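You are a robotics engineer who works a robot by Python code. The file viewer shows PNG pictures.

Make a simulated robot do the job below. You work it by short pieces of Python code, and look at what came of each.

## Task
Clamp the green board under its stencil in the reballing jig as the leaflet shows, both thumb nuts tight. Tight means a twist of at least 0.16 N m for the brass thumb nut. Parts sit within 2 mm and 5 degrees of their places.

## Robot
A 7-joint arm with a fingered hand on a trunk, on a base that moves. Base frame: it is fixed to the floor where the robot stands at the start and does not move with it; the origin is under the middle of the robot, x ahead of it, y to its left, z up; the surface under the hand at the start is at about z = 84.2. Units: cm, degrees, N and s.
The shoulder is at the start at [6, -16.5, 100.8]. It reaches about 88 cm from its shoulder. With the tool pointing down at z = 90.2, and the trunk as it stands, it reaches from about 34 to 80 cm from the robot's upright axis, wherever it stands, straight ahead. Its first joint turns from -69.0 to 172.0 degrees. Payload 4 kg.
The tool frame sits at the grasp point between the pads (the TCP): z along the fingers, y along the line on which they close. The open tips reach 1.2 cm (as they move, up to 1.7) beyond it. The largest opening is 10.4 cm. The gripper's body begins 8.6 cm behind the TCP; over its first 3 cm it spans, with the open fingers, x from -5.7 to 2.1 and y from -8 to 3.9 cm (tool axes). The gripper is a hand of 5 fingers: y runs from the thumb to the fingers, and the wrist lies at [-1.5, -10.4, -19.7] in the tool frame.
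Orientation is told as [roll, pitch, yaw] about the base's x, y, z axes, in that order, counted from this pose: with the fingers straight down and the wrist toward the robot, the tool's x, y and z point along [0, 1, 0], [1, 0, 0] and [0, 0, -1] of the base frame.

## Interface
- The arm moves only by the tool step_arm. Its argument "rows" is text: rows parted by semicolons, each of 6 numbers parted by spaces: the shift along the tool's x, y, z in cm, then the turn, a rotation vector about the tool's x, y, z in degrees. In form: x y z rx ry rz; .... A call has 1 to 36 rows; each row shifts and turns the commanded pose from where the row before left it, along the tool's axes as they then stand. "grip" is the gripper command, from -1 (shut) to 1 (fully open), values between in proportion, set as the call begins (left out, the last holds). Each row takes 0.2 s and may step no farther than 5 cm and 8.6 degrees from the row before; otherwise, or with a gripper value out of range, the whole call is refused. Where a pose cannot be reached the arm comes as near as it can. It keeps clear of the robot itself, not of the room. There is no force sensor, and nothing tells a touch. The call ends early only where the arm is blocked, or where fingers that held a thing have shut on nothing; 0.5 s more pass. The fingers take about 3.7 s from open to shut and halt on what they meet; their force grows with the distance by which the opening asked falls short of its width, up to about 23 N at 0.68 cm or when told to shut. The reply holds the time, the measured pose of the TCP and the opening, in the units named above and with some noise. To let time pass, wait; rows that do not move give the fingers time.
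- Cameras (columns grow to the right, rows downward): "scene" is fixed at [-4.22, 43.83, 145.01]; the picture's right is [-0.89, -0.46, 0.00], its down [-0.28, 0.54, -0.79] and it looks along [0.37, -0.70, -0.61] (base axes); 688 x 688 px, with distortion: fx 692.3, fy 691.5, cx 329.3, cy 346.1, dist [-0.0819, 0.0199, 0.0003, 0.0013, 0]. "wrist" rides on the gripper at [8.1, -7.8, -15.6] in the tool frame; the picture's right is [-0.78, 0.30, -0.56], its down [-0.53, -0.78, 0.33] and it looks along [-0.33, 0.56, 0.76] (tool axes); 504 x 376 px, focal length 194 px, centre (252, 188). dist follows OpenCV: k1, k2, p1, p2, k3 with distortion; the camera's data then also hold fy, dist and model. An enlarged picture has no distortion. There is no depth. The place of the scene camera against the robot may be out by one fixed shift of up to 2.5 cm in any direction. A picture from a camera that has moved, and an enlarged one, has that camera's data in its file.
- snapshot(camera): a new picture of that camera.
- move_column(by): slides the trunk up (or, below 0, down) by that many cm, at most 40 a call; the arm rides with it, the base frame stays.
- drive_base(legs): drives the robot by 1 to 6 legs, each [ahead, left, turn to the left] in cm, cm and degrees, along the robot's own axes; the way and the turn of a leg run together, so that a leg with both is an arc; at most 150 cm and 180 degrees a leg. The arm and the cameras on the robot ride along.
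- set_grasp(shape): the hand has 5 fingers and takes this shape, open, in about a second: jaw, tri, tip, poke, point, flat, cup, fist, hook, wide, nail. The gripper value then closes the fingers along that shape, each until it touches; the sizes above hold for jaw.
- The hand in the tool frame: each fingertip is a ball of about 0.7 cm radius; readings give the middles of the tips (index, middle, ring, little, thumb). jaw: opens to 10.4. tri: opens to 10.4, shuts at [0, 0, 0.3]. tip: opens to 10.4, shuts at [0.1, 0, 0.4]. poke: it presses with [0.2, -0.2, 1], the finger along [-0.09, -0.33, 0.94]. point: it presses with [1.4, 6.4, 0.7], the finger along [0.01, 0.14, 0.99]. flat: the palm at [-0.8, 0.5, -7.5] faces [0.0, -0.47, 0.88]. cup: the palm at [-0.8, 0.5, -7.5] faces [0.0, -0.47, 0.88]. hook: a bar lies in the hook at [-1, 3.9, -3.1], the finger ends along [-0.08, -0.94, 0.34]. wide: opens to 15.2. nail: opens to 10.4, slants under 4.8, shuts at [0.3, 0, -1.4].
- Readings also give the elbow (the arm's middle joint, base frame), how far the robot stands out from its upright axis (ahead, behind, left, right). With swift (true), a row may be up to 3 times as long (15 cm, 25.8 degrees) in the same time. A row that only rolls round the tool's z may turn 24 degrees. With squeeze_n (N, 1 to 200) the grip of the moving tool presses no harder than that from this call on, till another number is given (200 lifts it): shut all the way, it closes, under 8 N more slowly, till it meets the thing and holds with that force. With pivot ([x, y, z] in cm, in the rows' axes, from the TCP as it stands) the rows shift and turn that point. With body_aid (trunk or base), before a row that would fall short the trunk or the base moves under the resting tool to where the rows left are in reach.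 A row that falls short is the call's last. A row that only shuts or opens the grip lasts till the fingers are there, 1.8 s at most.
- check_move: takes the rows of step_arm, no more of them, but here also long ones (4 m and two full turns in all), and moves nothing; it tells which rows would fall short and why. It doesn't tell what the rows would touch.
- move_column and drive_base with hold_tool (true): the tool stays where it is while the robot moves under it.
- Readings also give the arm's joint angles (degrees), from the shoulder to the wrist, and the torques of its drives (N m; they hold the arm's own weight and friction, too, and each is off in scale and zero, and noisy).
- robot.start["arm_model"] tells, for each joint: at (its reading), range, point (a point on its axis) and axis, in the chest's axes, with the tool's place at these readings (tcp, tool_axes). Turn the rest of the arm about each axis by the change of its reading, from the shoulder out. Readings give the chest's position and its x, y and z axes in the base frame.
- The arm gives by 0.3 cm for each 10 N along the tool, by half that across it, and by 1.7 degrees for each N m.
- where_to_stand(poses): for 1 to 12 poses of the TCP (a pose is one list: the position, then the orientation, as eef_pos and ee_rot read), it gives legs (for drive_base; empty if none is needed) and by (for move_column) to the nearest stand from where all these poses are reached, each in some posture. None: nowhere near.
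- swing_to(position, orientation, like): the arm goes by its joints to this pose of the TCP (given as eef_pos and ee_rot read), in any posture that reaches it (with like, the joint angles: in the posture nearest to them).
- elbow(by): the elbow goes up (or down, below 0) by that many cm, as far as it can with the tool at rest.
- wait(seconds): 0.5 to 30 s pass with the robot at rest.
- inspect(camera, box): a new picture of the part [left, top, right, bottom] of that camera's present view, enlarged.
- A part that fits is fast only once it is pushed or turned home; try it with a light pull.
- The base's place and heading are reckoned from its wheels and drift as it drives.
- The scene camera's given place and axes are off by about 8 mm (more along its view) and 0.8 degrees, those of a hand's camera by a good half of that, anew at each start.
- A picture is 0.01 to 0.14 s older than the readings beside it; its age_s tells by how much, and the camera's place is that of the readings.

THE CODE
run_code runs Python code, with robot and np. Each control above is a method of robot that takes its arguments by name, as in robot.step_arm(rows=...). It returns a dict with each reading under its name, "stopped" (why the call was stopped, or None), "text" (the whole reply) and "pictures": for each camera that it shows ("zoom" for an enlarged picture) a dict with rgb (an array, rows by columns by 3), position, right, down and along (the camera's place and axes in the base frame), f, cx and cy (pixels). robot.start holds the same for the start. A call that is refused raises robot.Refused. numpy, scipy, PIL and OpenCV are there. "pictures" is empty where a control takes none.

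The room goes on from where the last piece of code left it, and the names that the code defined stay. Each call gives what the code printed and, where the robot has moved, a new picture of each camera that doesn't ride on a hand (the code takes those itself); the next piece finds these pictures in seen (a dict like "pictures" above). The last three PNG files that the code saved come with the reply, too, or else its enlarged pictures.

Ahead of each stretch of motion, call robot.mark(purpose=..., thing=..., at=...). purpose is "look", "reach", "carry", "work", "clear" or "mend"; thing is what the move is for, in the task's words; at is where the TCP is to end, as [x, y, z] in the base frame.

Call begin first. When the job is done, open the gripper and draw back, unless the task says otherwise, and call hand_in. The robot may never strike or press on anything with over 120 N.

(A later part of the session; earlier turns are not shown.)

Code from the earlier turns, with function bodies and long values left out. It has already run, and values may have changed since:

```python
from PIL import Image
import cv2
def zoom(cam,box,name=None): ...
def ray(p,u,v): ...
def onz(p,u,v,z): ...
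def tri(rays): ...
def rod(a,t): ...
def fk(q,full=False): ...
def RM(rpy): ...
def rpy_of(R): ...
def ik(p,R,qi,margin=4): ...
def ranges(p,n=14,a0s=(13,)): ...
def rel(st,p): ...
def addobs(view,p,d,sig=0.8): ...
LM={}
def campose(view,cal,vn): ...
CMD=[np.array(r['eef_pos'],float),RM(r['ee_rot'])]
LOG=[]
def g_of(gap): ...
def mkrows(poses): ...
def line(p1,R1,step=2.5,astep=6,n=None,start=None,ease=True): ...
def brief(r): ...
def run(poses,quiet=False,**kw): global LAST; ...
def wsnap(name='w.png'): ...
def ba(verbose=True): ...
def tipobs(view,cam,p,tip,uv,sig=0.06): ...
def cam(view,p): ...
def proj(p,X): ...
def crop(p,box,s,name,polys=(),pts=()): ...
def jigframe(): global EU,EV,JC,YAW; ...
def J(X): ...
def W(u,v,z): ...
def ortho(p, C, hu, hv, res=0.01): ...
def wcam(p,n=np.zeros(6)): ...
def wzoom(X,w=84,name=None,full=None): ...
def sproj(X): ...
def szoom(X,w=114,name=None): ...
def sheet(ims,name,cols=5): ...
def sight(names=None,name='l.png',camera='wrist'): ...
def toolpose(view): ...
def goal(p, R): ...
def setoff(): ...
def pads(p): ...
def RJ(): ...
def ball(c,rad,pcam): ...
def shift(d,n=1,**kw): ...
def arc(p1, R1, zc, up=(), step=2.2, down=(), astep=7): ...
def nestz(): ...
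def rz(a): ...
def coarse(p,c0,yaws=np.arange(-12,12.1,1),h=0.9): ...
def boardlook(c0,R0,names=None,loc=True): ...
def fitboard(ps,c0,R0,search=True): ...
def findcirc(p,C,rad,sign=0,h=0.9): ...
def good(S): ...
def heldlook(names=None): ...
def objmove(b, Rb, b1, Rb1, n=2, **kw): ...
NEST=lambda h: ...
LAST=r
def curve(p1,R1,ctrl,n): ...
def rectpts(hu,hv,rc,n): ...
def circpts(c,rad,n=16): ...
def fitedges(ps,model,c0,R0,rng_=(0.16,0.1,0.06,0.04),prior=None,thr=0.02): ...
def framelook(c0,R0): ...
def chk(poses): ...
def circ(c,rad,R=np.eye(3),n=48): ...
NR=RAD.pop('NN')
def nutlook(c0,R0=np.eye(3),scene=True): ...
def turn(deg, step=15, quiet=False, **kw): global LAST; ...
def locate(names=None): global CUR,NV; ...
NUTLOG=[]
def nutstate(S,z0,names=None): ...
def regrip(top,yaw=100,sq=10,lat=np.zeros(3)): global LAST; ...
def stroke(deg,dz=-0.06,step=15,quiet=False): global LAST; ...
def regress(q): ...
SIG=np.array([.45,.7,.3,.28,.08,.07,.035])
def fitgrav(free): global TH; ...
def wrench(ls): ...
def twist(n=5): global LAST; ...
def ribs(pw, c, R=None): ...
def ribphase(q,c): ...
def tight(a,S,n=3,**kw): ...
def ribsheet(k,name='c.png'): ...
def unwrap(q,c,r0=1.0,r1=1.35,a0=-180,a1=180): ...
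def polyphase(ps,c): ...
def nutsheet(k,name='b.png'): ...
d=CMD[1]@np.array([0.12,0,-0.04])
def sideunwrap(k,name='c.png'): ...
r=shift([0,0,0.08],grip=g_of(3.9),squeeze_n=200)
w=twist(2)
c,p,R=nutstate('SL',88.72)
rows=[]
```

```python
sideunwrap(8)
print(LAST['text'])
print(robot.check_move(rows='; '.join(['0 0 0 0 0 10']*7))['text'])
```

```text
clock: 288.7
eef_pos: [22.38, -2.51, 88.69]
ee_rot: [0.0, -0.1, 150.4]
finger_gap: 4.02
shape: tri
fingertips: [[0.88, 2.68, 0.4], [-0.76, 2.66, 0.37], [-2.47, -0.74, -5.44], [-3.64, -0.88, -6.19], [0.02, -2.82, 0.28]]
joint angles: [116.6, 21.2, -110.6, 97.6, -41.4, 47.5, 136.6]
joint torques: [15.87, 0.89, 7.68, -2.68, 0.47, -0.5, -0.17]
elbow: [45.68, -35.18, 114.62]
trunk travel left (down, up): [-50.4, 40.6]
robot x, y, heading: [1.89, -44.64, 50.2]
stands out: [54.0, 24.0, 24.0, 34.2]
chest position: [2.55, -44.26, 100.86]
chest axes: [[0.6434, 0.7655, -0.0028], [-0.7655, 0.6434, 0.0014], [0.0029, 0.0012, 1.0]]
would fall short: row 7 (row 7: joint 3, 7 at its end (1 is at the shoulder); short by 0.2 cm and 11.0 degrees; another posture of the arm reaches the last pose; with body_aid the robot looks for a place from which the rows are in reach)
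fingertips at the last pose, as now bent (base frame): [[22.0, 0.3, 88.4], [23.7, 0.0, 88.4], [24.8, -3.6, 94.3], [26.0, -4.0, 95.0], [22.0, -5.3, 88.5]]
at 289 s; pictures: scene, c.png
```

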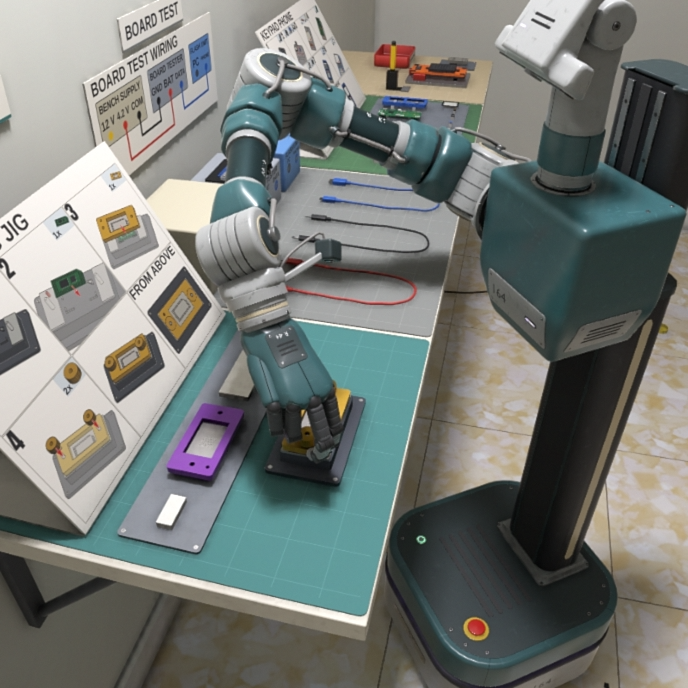

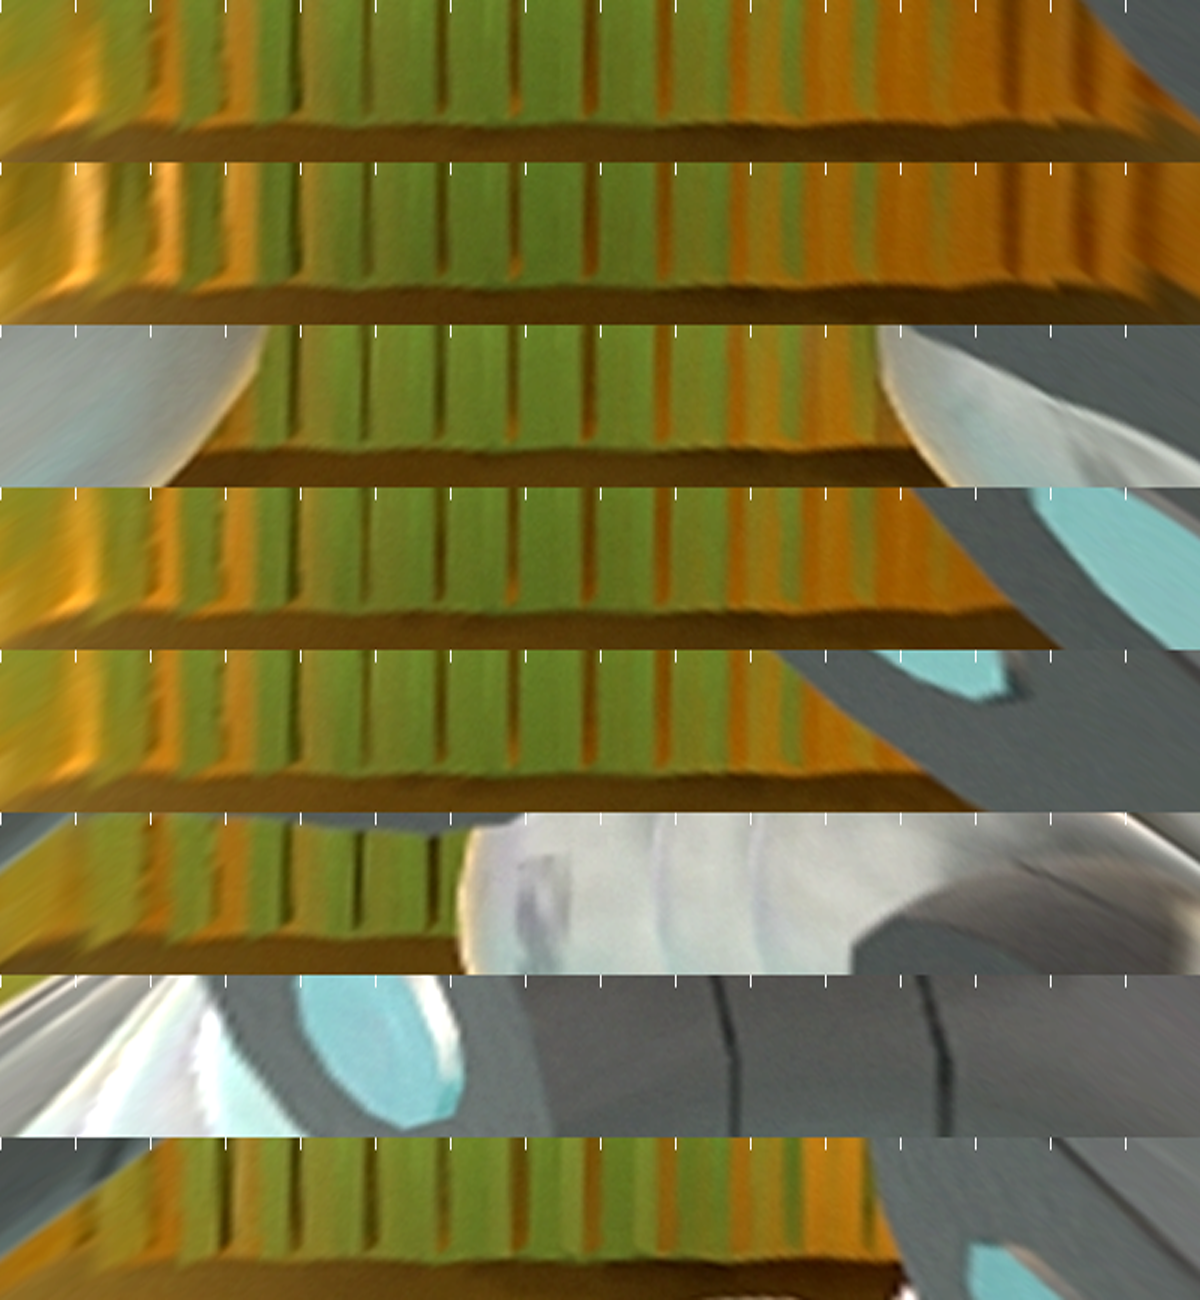

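```python
def wunwrap(k,a0,a1,name='c.png'):
    rows=[]
    for c,p_,R_,pw,ps in NUTLOG[-k:]:
        c=np.r_[c[:2],88.71]
        X,s,_=findcirc(pw,c,*NR);c=X if np.linalg.norm(X-c)<.06 else c
        an=np.arange(a0,a1,.2)
        X=c+1.205*np.c_[np.cos(np.radians(an)),np.sin(np.radians(an)),0*an][None]-np.r_[np.linspace(-.1,.2,36),np.linspace(.22,.83,10),np.linspace(.85,1.15,36)][:,None,None]*np.array([0,0,1.])
        uv=proj(pw,X.reshape(-1,3)).reshape(82,-1,2).astype(np.float32)-.5
        im=np.clip(cv2.remap(pw['rgb'],uv[...,0],uv[...,1],cv2.INTER_CUBIC)*1.5,0,255).astype(np.uint8);im[:4,::50]=255;rows.append(im)
    Image.fromarray(cv2.resize(np.vstack(rows),None,fx=1200/len(an),fy=2.2,interpolation=cv2.INTER_CUBIC)).save(name)
def tstep(a,S,n=2,step=8):
    r=turn(a,step,quiet=True);w=twist(n);c,p,R=nutstate(S,88.72)
    rr=(np.r_[LM[S][:2],0]-np.r_[p[:2],0])/100
    print('   twist about the nut',round(float(w[5]-np.cross(rr,w[:3])[2]),3),'F tool',(R.T@w[:3]).round(1),'tips',LAST['fingertips'][0],LAST['fingertips'][1],LAST['fingertips'][4])
    return w[5]-np.cross(rr,w[:3])[2]
PIV=np.array([0.07,0.02,0.0])
robot.mark(purpose='mend',thing='second thumb nut',at=CMD[0].round(1).tolist())
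d=R@np.array([0.07,-0.05,0.0])
r=run([(CMD[0]+d,CMD[1])]+[(CMD[0]+d,CMD[1])]*5,grip=-1,squeeze_n=15);print(wrench([r])[0].round(2))
m=tstep(15,'SL');m=tstep(15,'SL')
wunwrap(3,-160,-40)
```

```text
t 291.5 pos [22.26, -2.63, 88.73] rot [0.0, -0.1, 150.4] gap 1.56 | cmd [22.438 -2.553 88.78 ] [  0.    0.  150.5] stopped None
   q [116.6, 21.5, -110.5, 97.8, -41.3, 47.6, 136.5] tau [15.64, 1.41, 7.06, -3.75, 0.08, -0.46, -0.19] chest [2.51, -44.27, 100.86]
   tips [[0.89, 1.5, 0.35], [-0.9, 1.36, 0.39], [-2.43, -0.56, -6.42], [-3.71, -0.64, -7.0], [0.01, -1.5, 0.26]]
[ 1.56 -1.53  0.15 -0.    0.   -0.04]
wrench [ 1.6  -3.07  0.52 -0.   -0.01 -0.14] +- 0.041 [-0.15, -0.12, -0.14] gap 1.63
v71 ['JNL', 'JFR', 'JNR', 'PL', 'PR', 'PP'] tool J [ 0.062  4.366 88.713] [  0.282  -0.247 135.9  ] cost 4.5 true-cmd [-0.046 -0.095 -0.067]
  nut top z (z,miss,score): wrist (88.694, 0.005, 0.75) scene (88.353, 0.14, 0.02) in tool [0.032 0.058 0.02 ]
   twist about the nut -0.139 F tool [ 1.1 -3.3 -0.5] tips [0.88, 1.43, 0.4] [-0.9, 1.36, 0.39] [-0.14, -1.51, 0.16]
wrench [-1.6  -2.23  2.03 -0.    0.   -0.19] +- 0.043 [-0.14, -0.23, -0.21] gap 1.59
v72 ['JNL', 'JFR', 'PL', 'PR'] tool J [ 0.154  4.403 88.74 ] [  0.148  -0.07  121.026] cost 2.7 true-cmd [ 0.028 -0.019 -0.04 ]
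  nut top z (z,miss,score): wrist (88.696, 0.009, 0.77) scene (88.716, 0.022, 0.24) in tool [0.145 0.04  0.044]
   twist about the nut -0.195 F tool [ 2.5 -1.1 -2. ] tips [0.88, 1.44, 0.34] [-0.9, 1.36, 0.39] [-0.13, -1.62, 0.19]
at 295 s; pictures: scene, b.png, a.png, c.png
```

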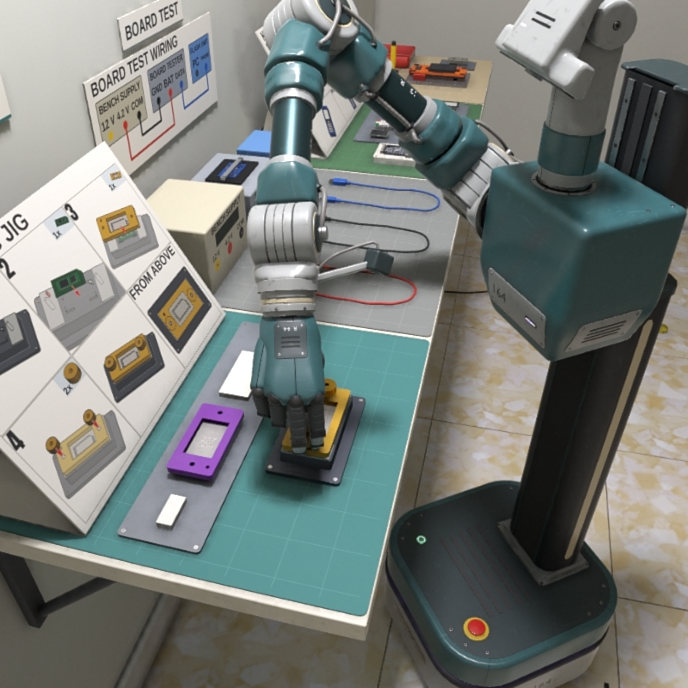

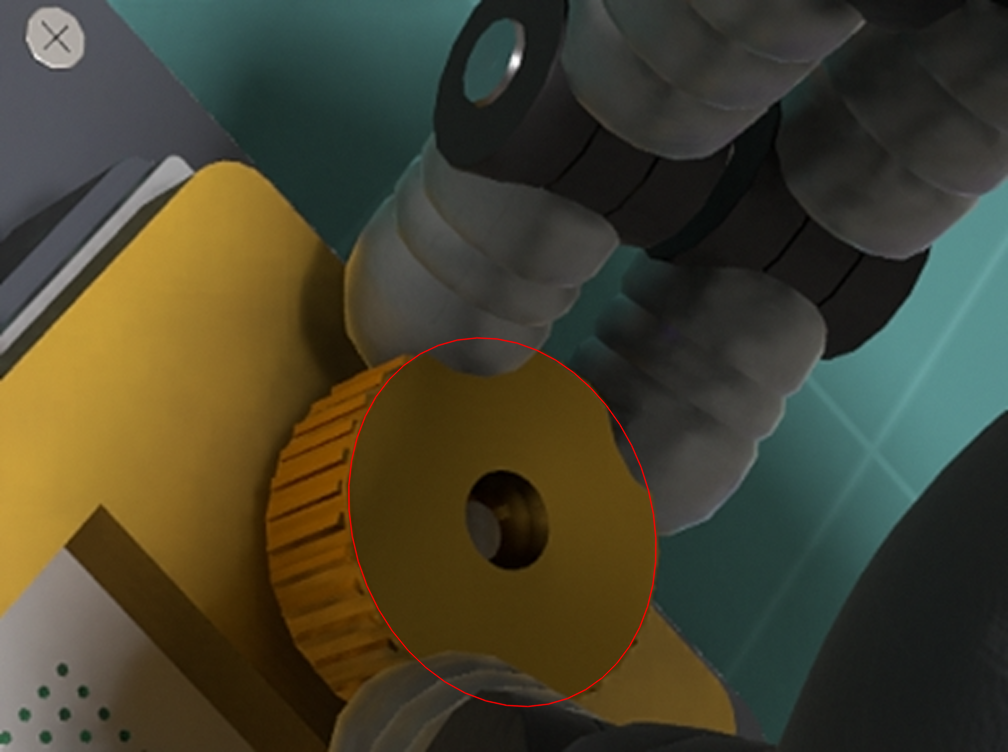

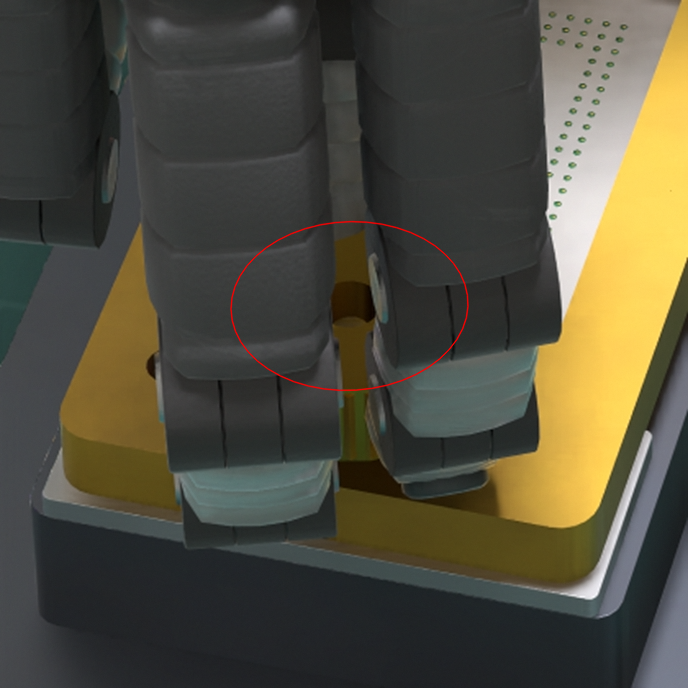

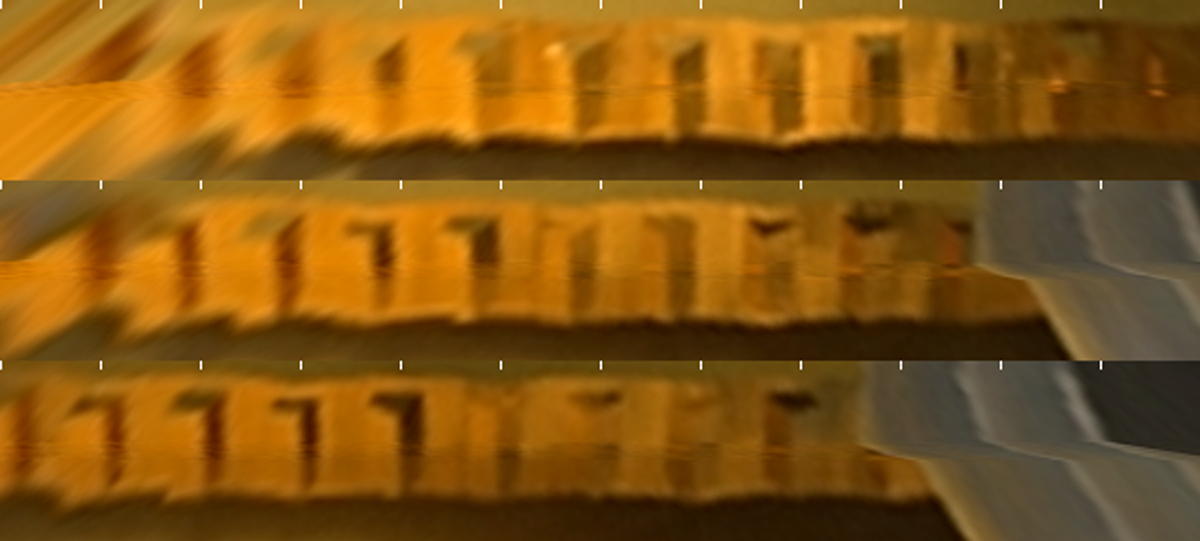

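```python
import inspect as _i
print(CMD[0],rpy_of(CMD[1]),PIV)
print(LAST['text'])
```

```text
[22.457 -2.586 88.78 ] [  0.    0.  120.5] [0.07 0.02 0.  ]
clock: 295.3
eef_pos: [22.51, -2.51, 88.79]
ee_rot: [0.2, -0.2, 121.0]
finger_gap: 1.59
shape: tri
fingertips: [[0.88, 1.44, 0.34], [-0.9, 1.36, 0.39], [-2.45, -0.49, -6.65], [-3.71, -0.64, -7.0], [-0.13, -1.62, 0.19]]
joint angles: [136.1, 15.3, -130.1, 109.3, -41.5, 22.1, 168.5]
joint torques: [14.08, 2.49, 5.3, -4.0, 0.35, -0.46, 0.04]
elbow: [39.92, -36.73, 124.23]
trunk travel left (down, up): [-50.4, 40.6]
robot x, y, heading: [1.89, -44.65, 50.2]
stands out: [51.7, 24.0, 24.0, 31.2]
chest position: [2.48, -44.2, 100.9]
chest axes: [[0.6434, 0.7655, -0.0028], [-0.7655, 0.6434, 0.001], [0.0026, 0.0015, 1.0]]
at 295 s; pictures: none, as the robot has not moved
```

```python
robot.mark(purpose='work',thing='second brass thumb nut',at=CMD[0].tolist())
t=tstep(15,'SL',n=3)
```

```text
wrench [ 3.63 -3.1  -0.74 -0.01  0.   -0.18] +- 0.041 [-0.26, -0.2, -0.14, -0.14] gap 1.48
v73 ['JNL', 'JFR', 'JNR', 'PR'] tool J [ 0.076  4.383 88.743] [  0.155   0.037 105.529] cost 2.5 true-cmd [-0.045 -0.039 -0.038]
  nut top z (z,miss,score): wrist (88.71, 0.007, 0.45) scene (88.574, 0.37, 0.08) in tool [0.071 0.018 0.033]
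   twist about the nut -0.186 F tool [-2.7 -4.   0.7] tips [0.88, 1.25, 0.35] [-0.85, 1.29, 0.37] [0.29, -1.51, 0.33]
at 298 s; pictures: scene, l.png, b.png, a.png
```

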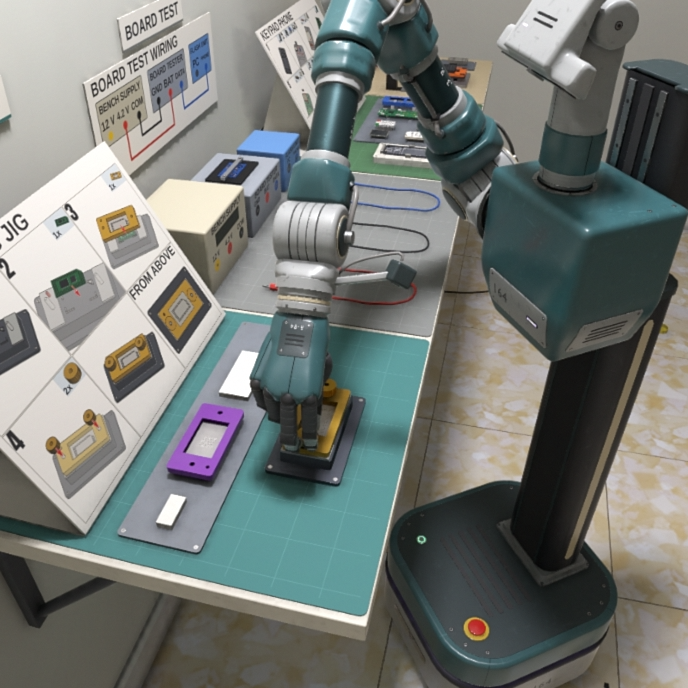

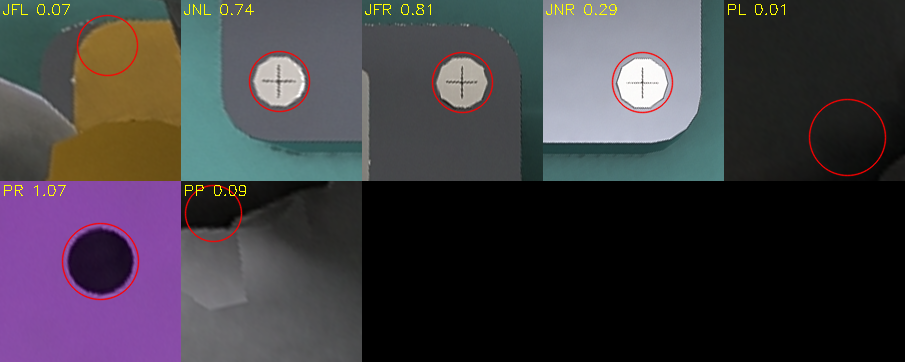

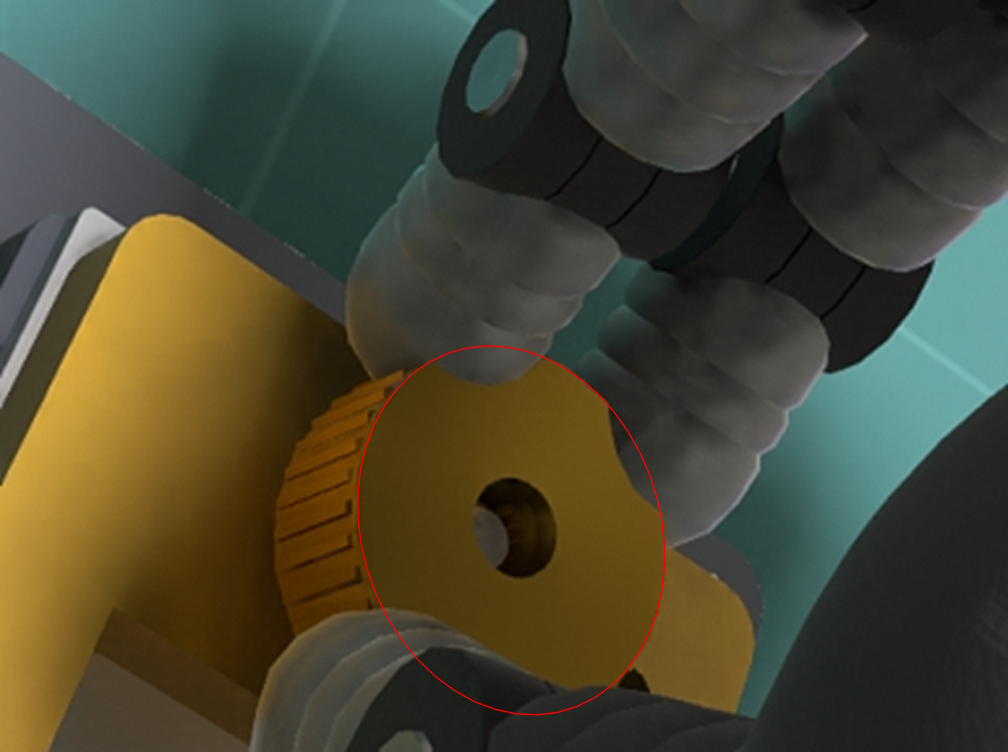

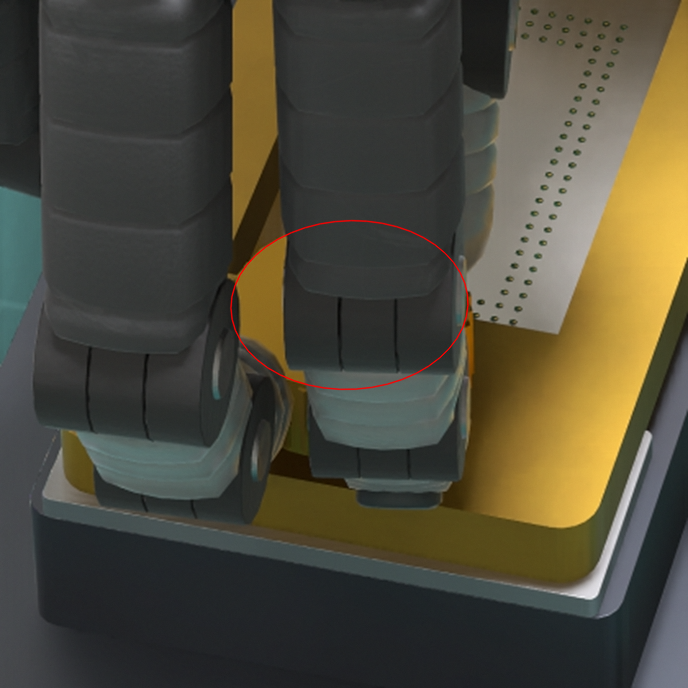

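```python
print(len(NUTLOG))
for k in range(-5,0):
    c,p,R,pw,ps=NUTLOG[k];print(k,c,J(p),rpy_of(R))
for l in LOG[-8:]:
    print(l[2]['clock'],l[2]['ee_rot'],l[2]['finger_gap'],l[2]['joint torques'],wrench([l[2]])[0].round(2))
```

```text
35
-5 [22.341 -2.646 88.706] [ 0.639  5.253 88.616] [ -0.571  -0.349 150.085]
-4 [22.341 -2.646 88.732] [ 0.079  4.528 88.697] [  0.011   0.111 150.47 ]
-3 [22.341 -2.646 88.694] [ 0.062  4.366 88.713] [  0.282  -0.247 135.9  ]
-2 [22.341 -2.646 88.696] [ 0.154  4.403 88.74 ] [  0.148  -0.07  121.026]
-1 [22.341 -2.646 88.71 ] [ 0.076  4.383 88.743] [  0.155   0.037 105.529]
280.0 [0.3, -0.2, 179.9] 1.49 [17.2, 2.73, 6.03, -2.45, 0.1, 0.07, -0.03] [ 1.39 -2.81 -1.4  -0.   -0.01 -0.19]
282.7 [0.0, -0.5, 176.8] 1.28 [16.67, 1.85, 6.21, 0.05, 1.16, 1.44, 0.32] [-5.84 -6.12 -0.13 -0.   -0.01 -0.25]
283.5 [-0.2, -0.3, 150.8] 1.28 [15.77, 1.07, 6.65, 1.96, 1.8, 1.66, 0.42] [-11.04  -6.16   1.1    0.    -0.01  -0.25]
287.7 [0.0, -0.1, 150.4] 4.04 [16.13, 1.06, 7.57, -2.91, 0.5, -0.48, -0.16] [-0.26 -0.46  0.95 -0.    0.    0.02]
291.5 [0.0, -0.1, 150.4] 1.56 [15.64, 1.41, 7.06, -3.75, 0.08, -0.46, -0.19] [ 1.56 -1.53  0.15 -0.    0.   -0.04]
292.3 [0.4, -0.4, 135.8] 1.55 [15.48, 2.41, 5.88, -4.36, -0.25, -0.51, -0.15] [ 2.18 -2.8   0.27 -0.   -0.01 -0.15]
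294.3 [0.2, -0.2, 120.9] 1.59 [14.22, 2.43, 5.2, -4.67, 0.16, -0.38, -0.06] [-1.05 -2.82  2.28 -0.    0.   -0.14]
296.2 [0.2, -0.2, 105.7] 1.46 [11.63, 3.83, 0.97, -6.46, -0.03, -0.55, -0.11] [ 2.8  -2.84 -0.9  -0.01  0.01 -0.26]
at 298 s; pictures: none, as the robot has not moved
```

```python
for k in range(-4,0):
    c,p,R,pw,ps=NUTLOG[k];d=pw['position']-c;print(np.degrees(np.arctan2(d[1],d[0])))
wunwrap(4,-170,-60)
```

```text
-75.09571634572181
-89.13797120517
-103.9824214151151
-119.90345219233761
at 298 s; pictures: c.png
```

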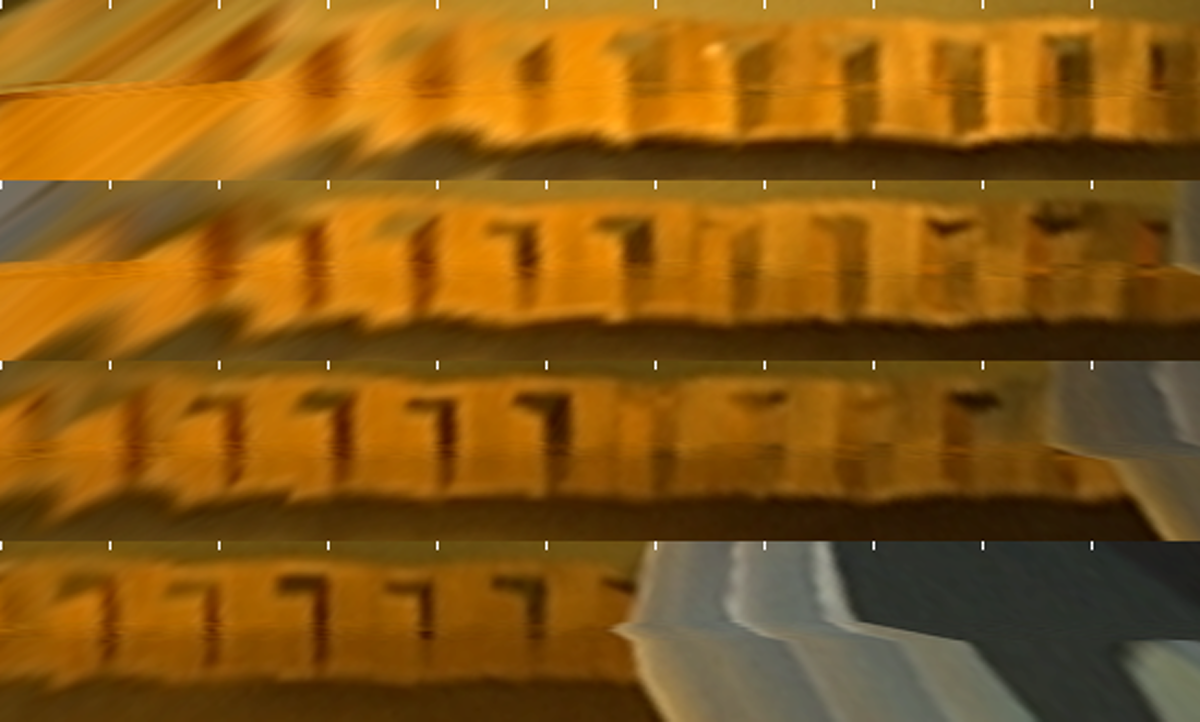

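```python
ls=[robot.snapshot(camera='wrist') for i in range(24)]
print(ls[0].keys())
print([l.get('clock') for l in ls])
print([l.get('joint torques') for l in ls[:4]])
if 'joint torques' in ls[0]:
    print([round(float(wrench([l])[0][5]),2) for l in ls]);print(wrench(ls));print(ls[-1]['finger_gap'],ls[-1]['fingertips'])
print(SIG)
```

```text
dict_keys(['stopped', 'text', 'taken', 'pictures'])
[None, None, None, None, None, None, None, None, None, None, None, None, None, None, None, None, None, None, None, None, None, None, None, None]
[None, None, None, None]
[0.45  0.7   0.3   0.28  0.08  0.07  0.035]
at 298 s; pictures: none, as the robot has not moved
```

```python
ls=[robot.wait(seconds=0.5) for i in range(6)];LAST=ls[-1]
print([l['clock'] for l in ls]);print([round(float(wrench([l])[0][5]),2) for l in ls]);print(wrench(ls));print(ls[-1]['finger_gap'],ls[-1]['fingertips'])
HOLD=ls
print(np.array([l['joint torques'] for l in ls]))
c,p,R=nutstate('SL',88.72)
```

```text
[298.2, 298.7, 299.2, 299.8, 300.3, 300.8]
[-0.12, -0.03, -0.03, 0.03, 0.05, 0.04]
(array([ 4.57 , -3.706, -0.752, -0.004,  0.001, -0.009]), array([0.364, 0.402, 0.599, 0.039, 0.039, 0.038]))
1.41 [[0.89, 1.28, 0.43], [-0.86, 1.41, 0.36], [-2.45, -0.49, -6.65], [-3.71, -0.64, -7.0], [0.09, -1.47, 0.3]]
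[[12.78  3.99  0.04 -6.6  -0.29 -0.75 -0.29]
 [12.86  4.15 -0.05 -6.57 -0.33 -0.77 -0.37]
 [12.41  4.06  0.33 -6.63 -0.34 -0.66 -0.35]
 [12.58  4.    0.42 -6.01 -0.34 -0.7  -0.38]
 [11.84  4.43  0.17 -6.62 -0.44 -0.73 -0.43]
 [12.04  4.44  0.21 -6.77 -0.44 -0.73 -0.42]]
v74 ['JNL', 'JFR', 'JNR', 'PR'] tool J [ 0.044  4.377 88.754] [  0.158   0.037 105.295] cost 3.4 true-cmd [-0.074 -0.052 -0.026]
  nut top z (z,miss,score): wrist (88.701, 0.0, 0.47) scene (88.288, 0.333, 0.07) in tool [0.04  0.022 0.053]
at 301 s; pictures: scene, l.png, b.png, a.png
```

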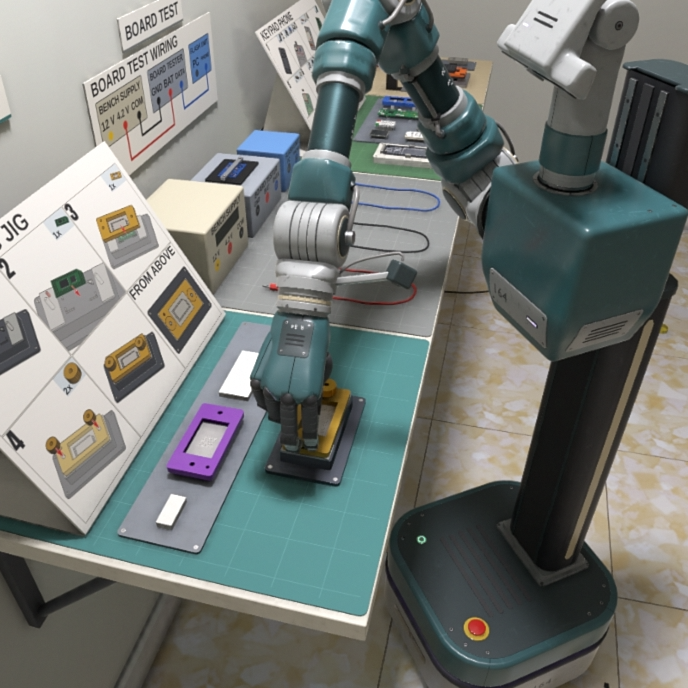

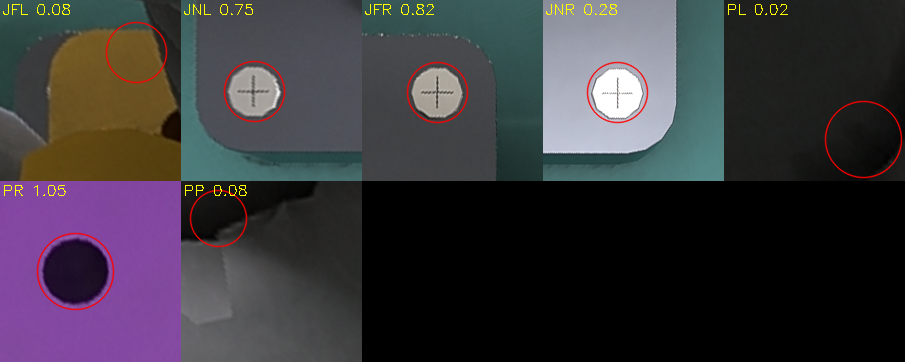

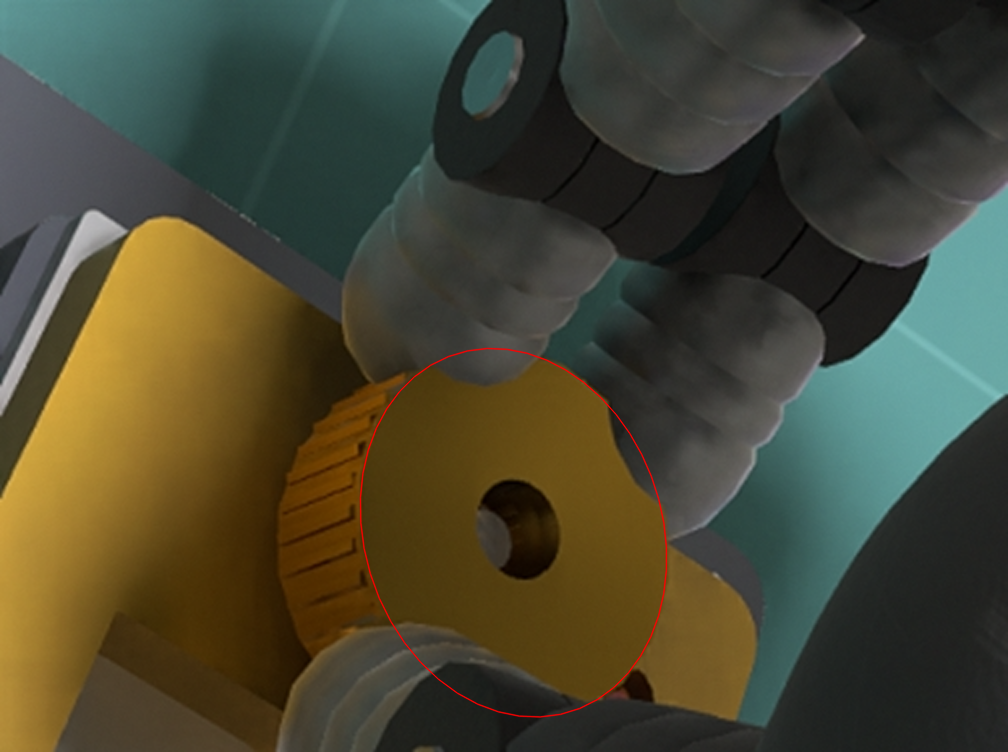

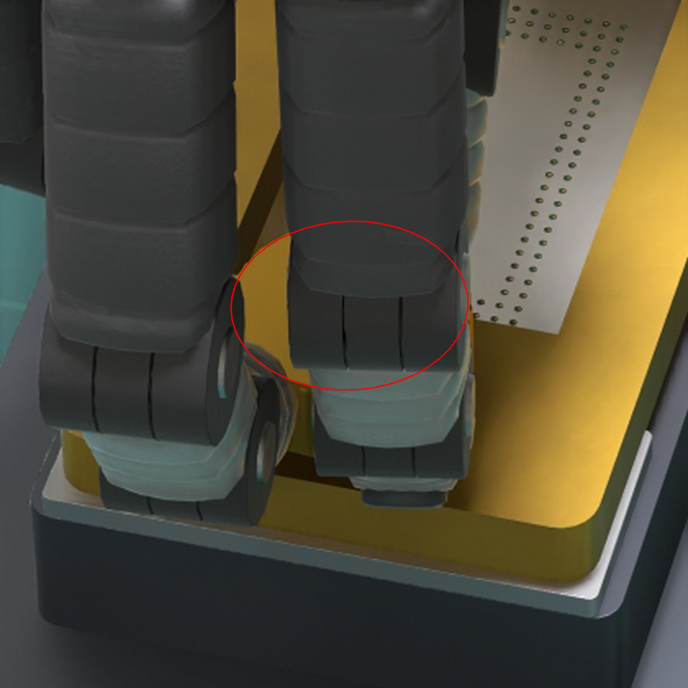

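```python
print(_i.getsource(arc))
Rn=RM([0,0,175]);tgt=np.r_[LM['SR'][:2],88.84]-Rn@PIV-np.array([0.03,-0.08,0])
print(tgt,LM['SR'])
P=arc(tgt,Rn,91.8,up=2.2,down=2.2)
for p,R in P: print(p,rpy_of(R))
print(robot.check_move(rows=mkrows(P)+'; 0 0 0 0 0 20; 0 0 0 0 0 20; 0 0 0 0 0 20')['text'])
```

```text
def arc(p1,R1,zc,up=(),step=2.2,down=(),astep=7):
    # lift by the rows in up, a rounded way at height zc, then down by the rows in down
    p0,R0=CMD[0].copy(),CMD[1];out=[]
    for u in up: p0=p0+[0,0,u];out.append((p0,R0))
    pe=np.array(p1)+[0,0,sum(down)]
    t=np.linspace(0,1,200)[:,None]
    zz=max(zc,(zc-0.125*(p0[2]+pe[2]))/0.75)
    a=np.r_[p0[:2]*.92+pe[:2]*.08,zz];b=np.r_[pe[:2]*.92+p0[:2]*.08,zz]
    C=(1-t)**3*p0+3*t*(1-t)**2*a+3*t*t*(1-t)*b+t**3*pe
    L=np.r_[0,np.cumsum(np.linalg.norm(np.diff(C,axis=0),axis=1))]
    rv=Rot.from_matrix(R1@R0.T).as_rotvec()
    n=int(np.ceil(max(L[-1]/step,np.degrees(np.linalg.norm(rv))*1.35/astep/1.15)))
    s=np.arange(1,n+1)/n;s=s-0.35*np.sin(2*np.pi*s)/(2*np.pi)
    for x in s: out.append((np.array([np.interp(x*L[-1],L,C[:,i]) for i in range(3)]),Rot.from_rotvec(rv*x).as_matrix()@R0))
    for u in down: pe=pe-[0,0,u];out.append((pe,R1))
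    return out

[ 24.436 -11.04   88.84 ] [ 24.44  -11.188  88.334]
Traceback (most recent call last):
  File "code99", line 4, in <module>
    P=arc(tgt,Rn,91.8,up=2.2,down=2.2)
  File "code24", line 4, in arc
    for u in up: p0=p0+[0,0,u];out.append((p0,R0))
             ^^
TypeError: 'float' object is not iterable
at 301 s; pictures: none, as the robot has not moved
```

```python
P=arc(tgt,Rn,92.0,up=(0.6,1.3),down=(1.2,0.6))
for p,R in P: print(p,rpy_of(R))
print(robot.check_move(rows=mkrows(P)+'; 0 0 0 0 0 20; 0 0 0 0 0 20; 0 0 0 0 0 20')['text'])
```

```text
[22.459 -2.605 89.38 ] [  0.    0.  105.5]
[22.459 -2.605 90.68 ] [  0.    0.  105.5]
[22.531 -2.909 91.093] [  0.      0.    109.356]
[22.645 -3.398 91.407] [  0.      0.    113.731]
[22.798 -4.051 91.655] [  0.      0.    119.004]
[22.989 -4.865 91.843] [  0.      0.    125.314]
[23.21  -5.81  91.961] [  0.      0.    132.523]
[23.449 -6.83  92.   ] [  0.     0.   140.25]
[23.688 -7.85  91.955] [  0.      0.    147.977]
[23.91  -8.795 91.83 ] [  0.      0.    155.186]
[24.1   -9.607 91.634] [  0.      0.    161.496]
[ 24.252 -10.257  91.379] [  0.      0.    166.769]
[ 24.366 -10.741  91.058] [  0.      0.    171.144]
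[ 24.436 -11.04   90.64 ] [  0.   0. 175.]
[ 24.436 -11.04   89.44 ] [  0.   0. 175.]
[ 24.436 -11.04   88.84 ] [  0.   0. 175.]
every row is in reach
fingertips at the last pose, as now bent (base frame): [[23.1, -10.3, 88.4], [24.7, -9.5, 88.4], [26.9, -10.5, 95.4], [28.1, -10.1, 95.8], [25.0, -12.5, 88.5]]
at 301 s; pictures: scene
```

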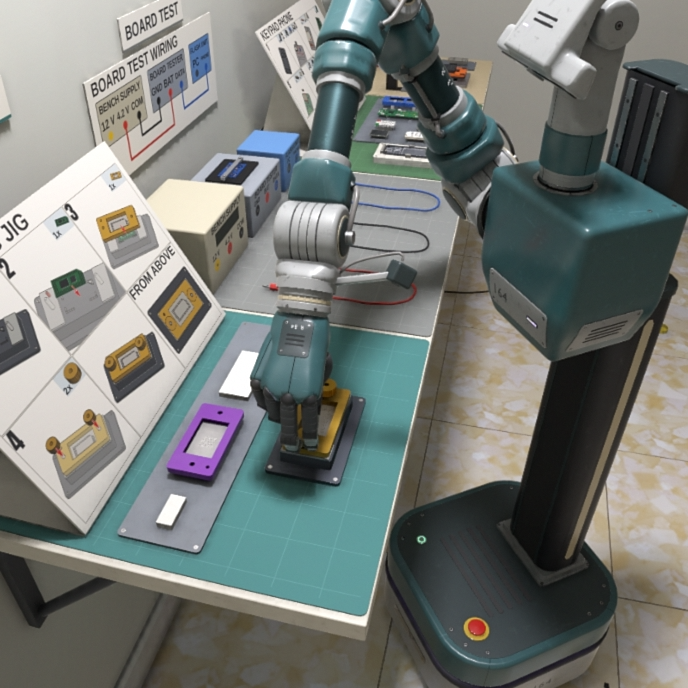

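```python
robot.mark(purpose='clear',thing='second brass thumb nut',at=CMD[0].tolist())
r=shift([0,0,0],grip=g_of(3.9),squeeze_n=200)
assert r['finger_gap']>3.2
print('base',wrench([r])[0].round(2))
robot.mark(purpose='reach',thing='first brass thumb nut',at=tgt.tolist())
r=run(arc(tgt,Rn,92.0,up=(0.6,1.3),down=(1.2,0.6)))
print('base',wrench([r])[0].round(2))
c,p,R=nutstate('SR',88.72)
```

```text
t 302.5 pos [22.62, -2.48, 88.74] rot [0.1, -0.1, 105.5] gap 3.94 | cmd [22.459 -2.605 88.78 ] [  0.    0.  105.5] stopped None
   q [148.8, 3.4, -141.9, 113.6, -24.5, 9.6, 173.7] tau [11.94, 3.42, 3.02, -5.32, 0.09, -0.73, -0.17] chest [2.46, -44.24, 100.9]
   tips [[0.77, 2.73, 0.32], [-0.8, 2.7, 0.47], [-2.5, -0.62, -5.63], [-3.62, -0.88, -6.28], [0.02, -2.67, 0.33]]
base [-0.22  0.22 -0.1  -0.    0.    0.02]
t 306.3 pos [24.59, -11.17, 88.73] rot [0.1, 0.1, 174.8] gap 3.94 | cmd [ 24.436 -11.04   88.84 ] [  0.   0. 175.] stopped None
   q [120.0, 29.0, -114.2, 104.7, -30.6, 59.8, 108.4] tau [15.33, 0.07, 7.08, -2.66, 0.76, -0.26, -0.15] chest [2.49, -44.27, 100.95]
   tips [[0.77, 2.73, 0.32], [-0.8, 2.7, 0.47], [-2.51, -0.71, -5.55], [-3.68, -0.81, -6.18], [0.02, -2.67, 0.33]]
base [ 0.03  0.07  1.02  0.   -0.   -0.01]
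v75 ['TNR', 'JFL', 'JFR', 'JNR', 'PL', 'PR', 'PP'] tool J [ 0.139 -4.485 88.716] [  0.097   0.237 174.78 ] cost 2.9 true-cmd [ 0.164 -0.197 -0.124]
  nut top z (z,miss,score): wrist (88.702, 0.005, 0.55) scene (89.103, 0.233, 0.06) in tool [-0.035  0.164  0.013]
at 306 s; pictures: scene, l.png, b.png, a.png
```

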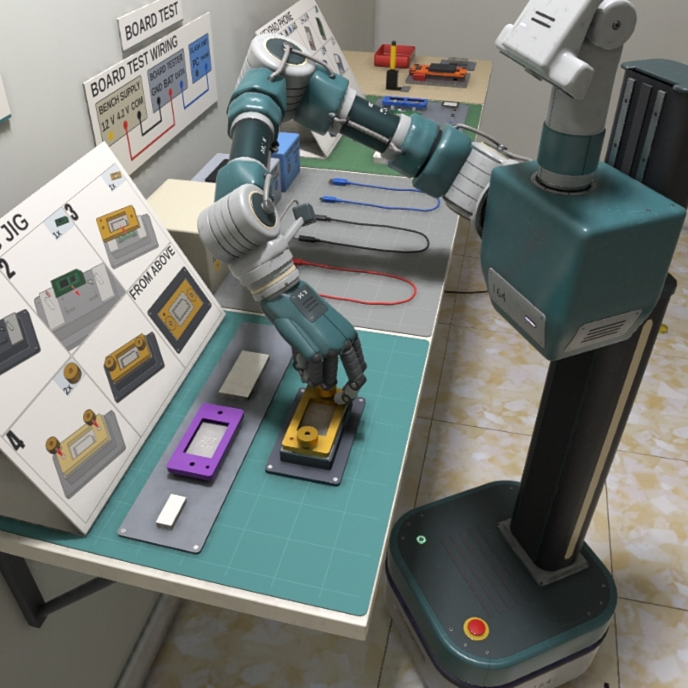

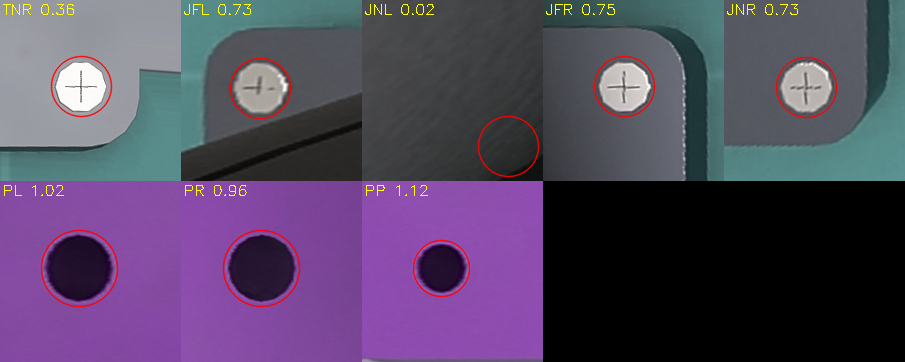

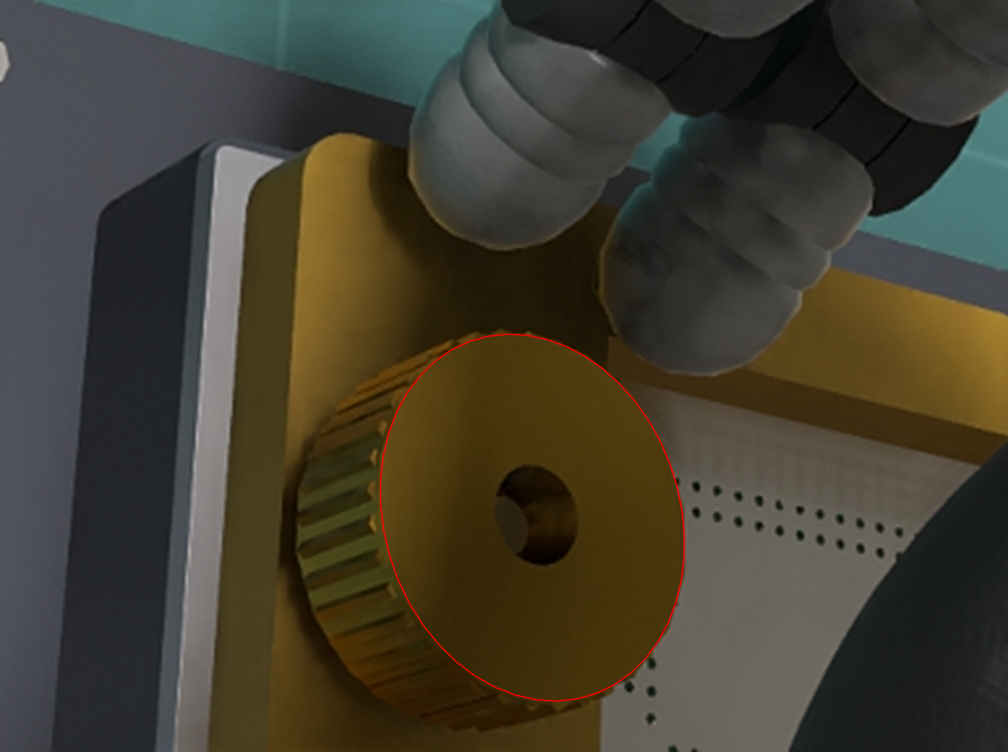

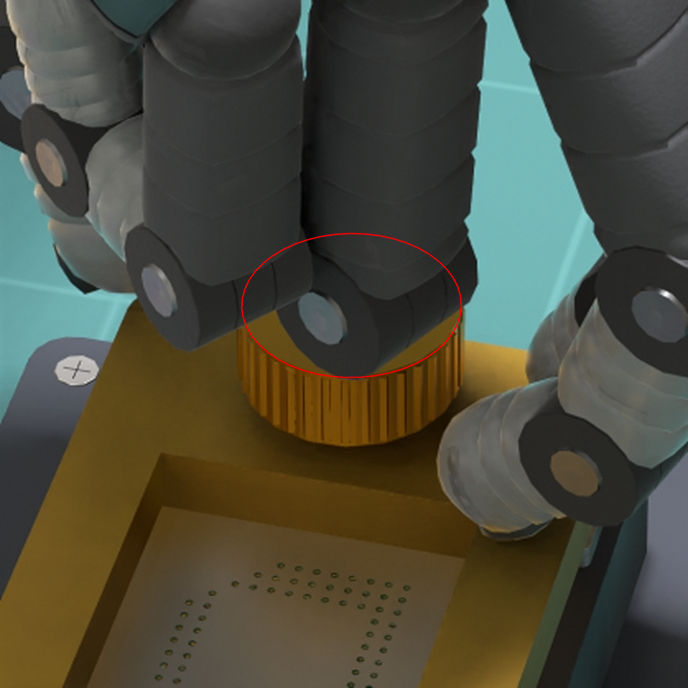

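```python
d=R@np.array([-0.10,0.14,0]);d[2]=0
robot.mark(purpose='reach',thing='first brass thumb nut',at=(CMD[0]+d).tolist())
r=run(line(CMD[0]+d,CMD[1],n=1)+line(CMD[0]+d,CMD[1],n=1),grip=-1,squeeze_n=15)
print('base',wrench([r])[0].round(2))
c,p,R=nutstate('SR',88.72)
```

```text
t 307.1 pos [24.47, -11.1, 88.67] rot [0.1, 0.1, 174.8] gap 2.49 | cmd [ 24.306 -10.928  88.84 ] [  0.   0. 175.] stopped None
   q [119.9, 28.7, -114.1, 104.6, -30.5, 59.6, 108.5] tau [14.41, 0.55, 6.73, -2.64, 0.73, -0.24, -0.15] chest [2.49, -44.28, 100.95]
   tips [[0.81, 1.65, 0.4], [-0.79, 1.81, 0.32], [-2.51, -0.71, -5.55], [-3.68, -0.81, -6.18], [0.04, -2.06, 0.28]]
base [-0.12  0.2  -0.19  0.01  0.   -0.02]
v76 ['TNR', 'JFL', 'JFR', 'JNR', 'PL', 'PR', 'PP'] tool J [ 0.012 -4.348 88.702] [  0.094   0.248 174.771] cost 1.9 true-cmd [ 0.138 -0.208 -0.138]
  nut top z (z,miss,score): wrist (88.69, 0.001, 0.55) scene (88.895, 0.061, 0.06) in tool [ 0.053 -0.001  0.012]
at 307 s; pictures: scene, l.png, b.png, a.png
```

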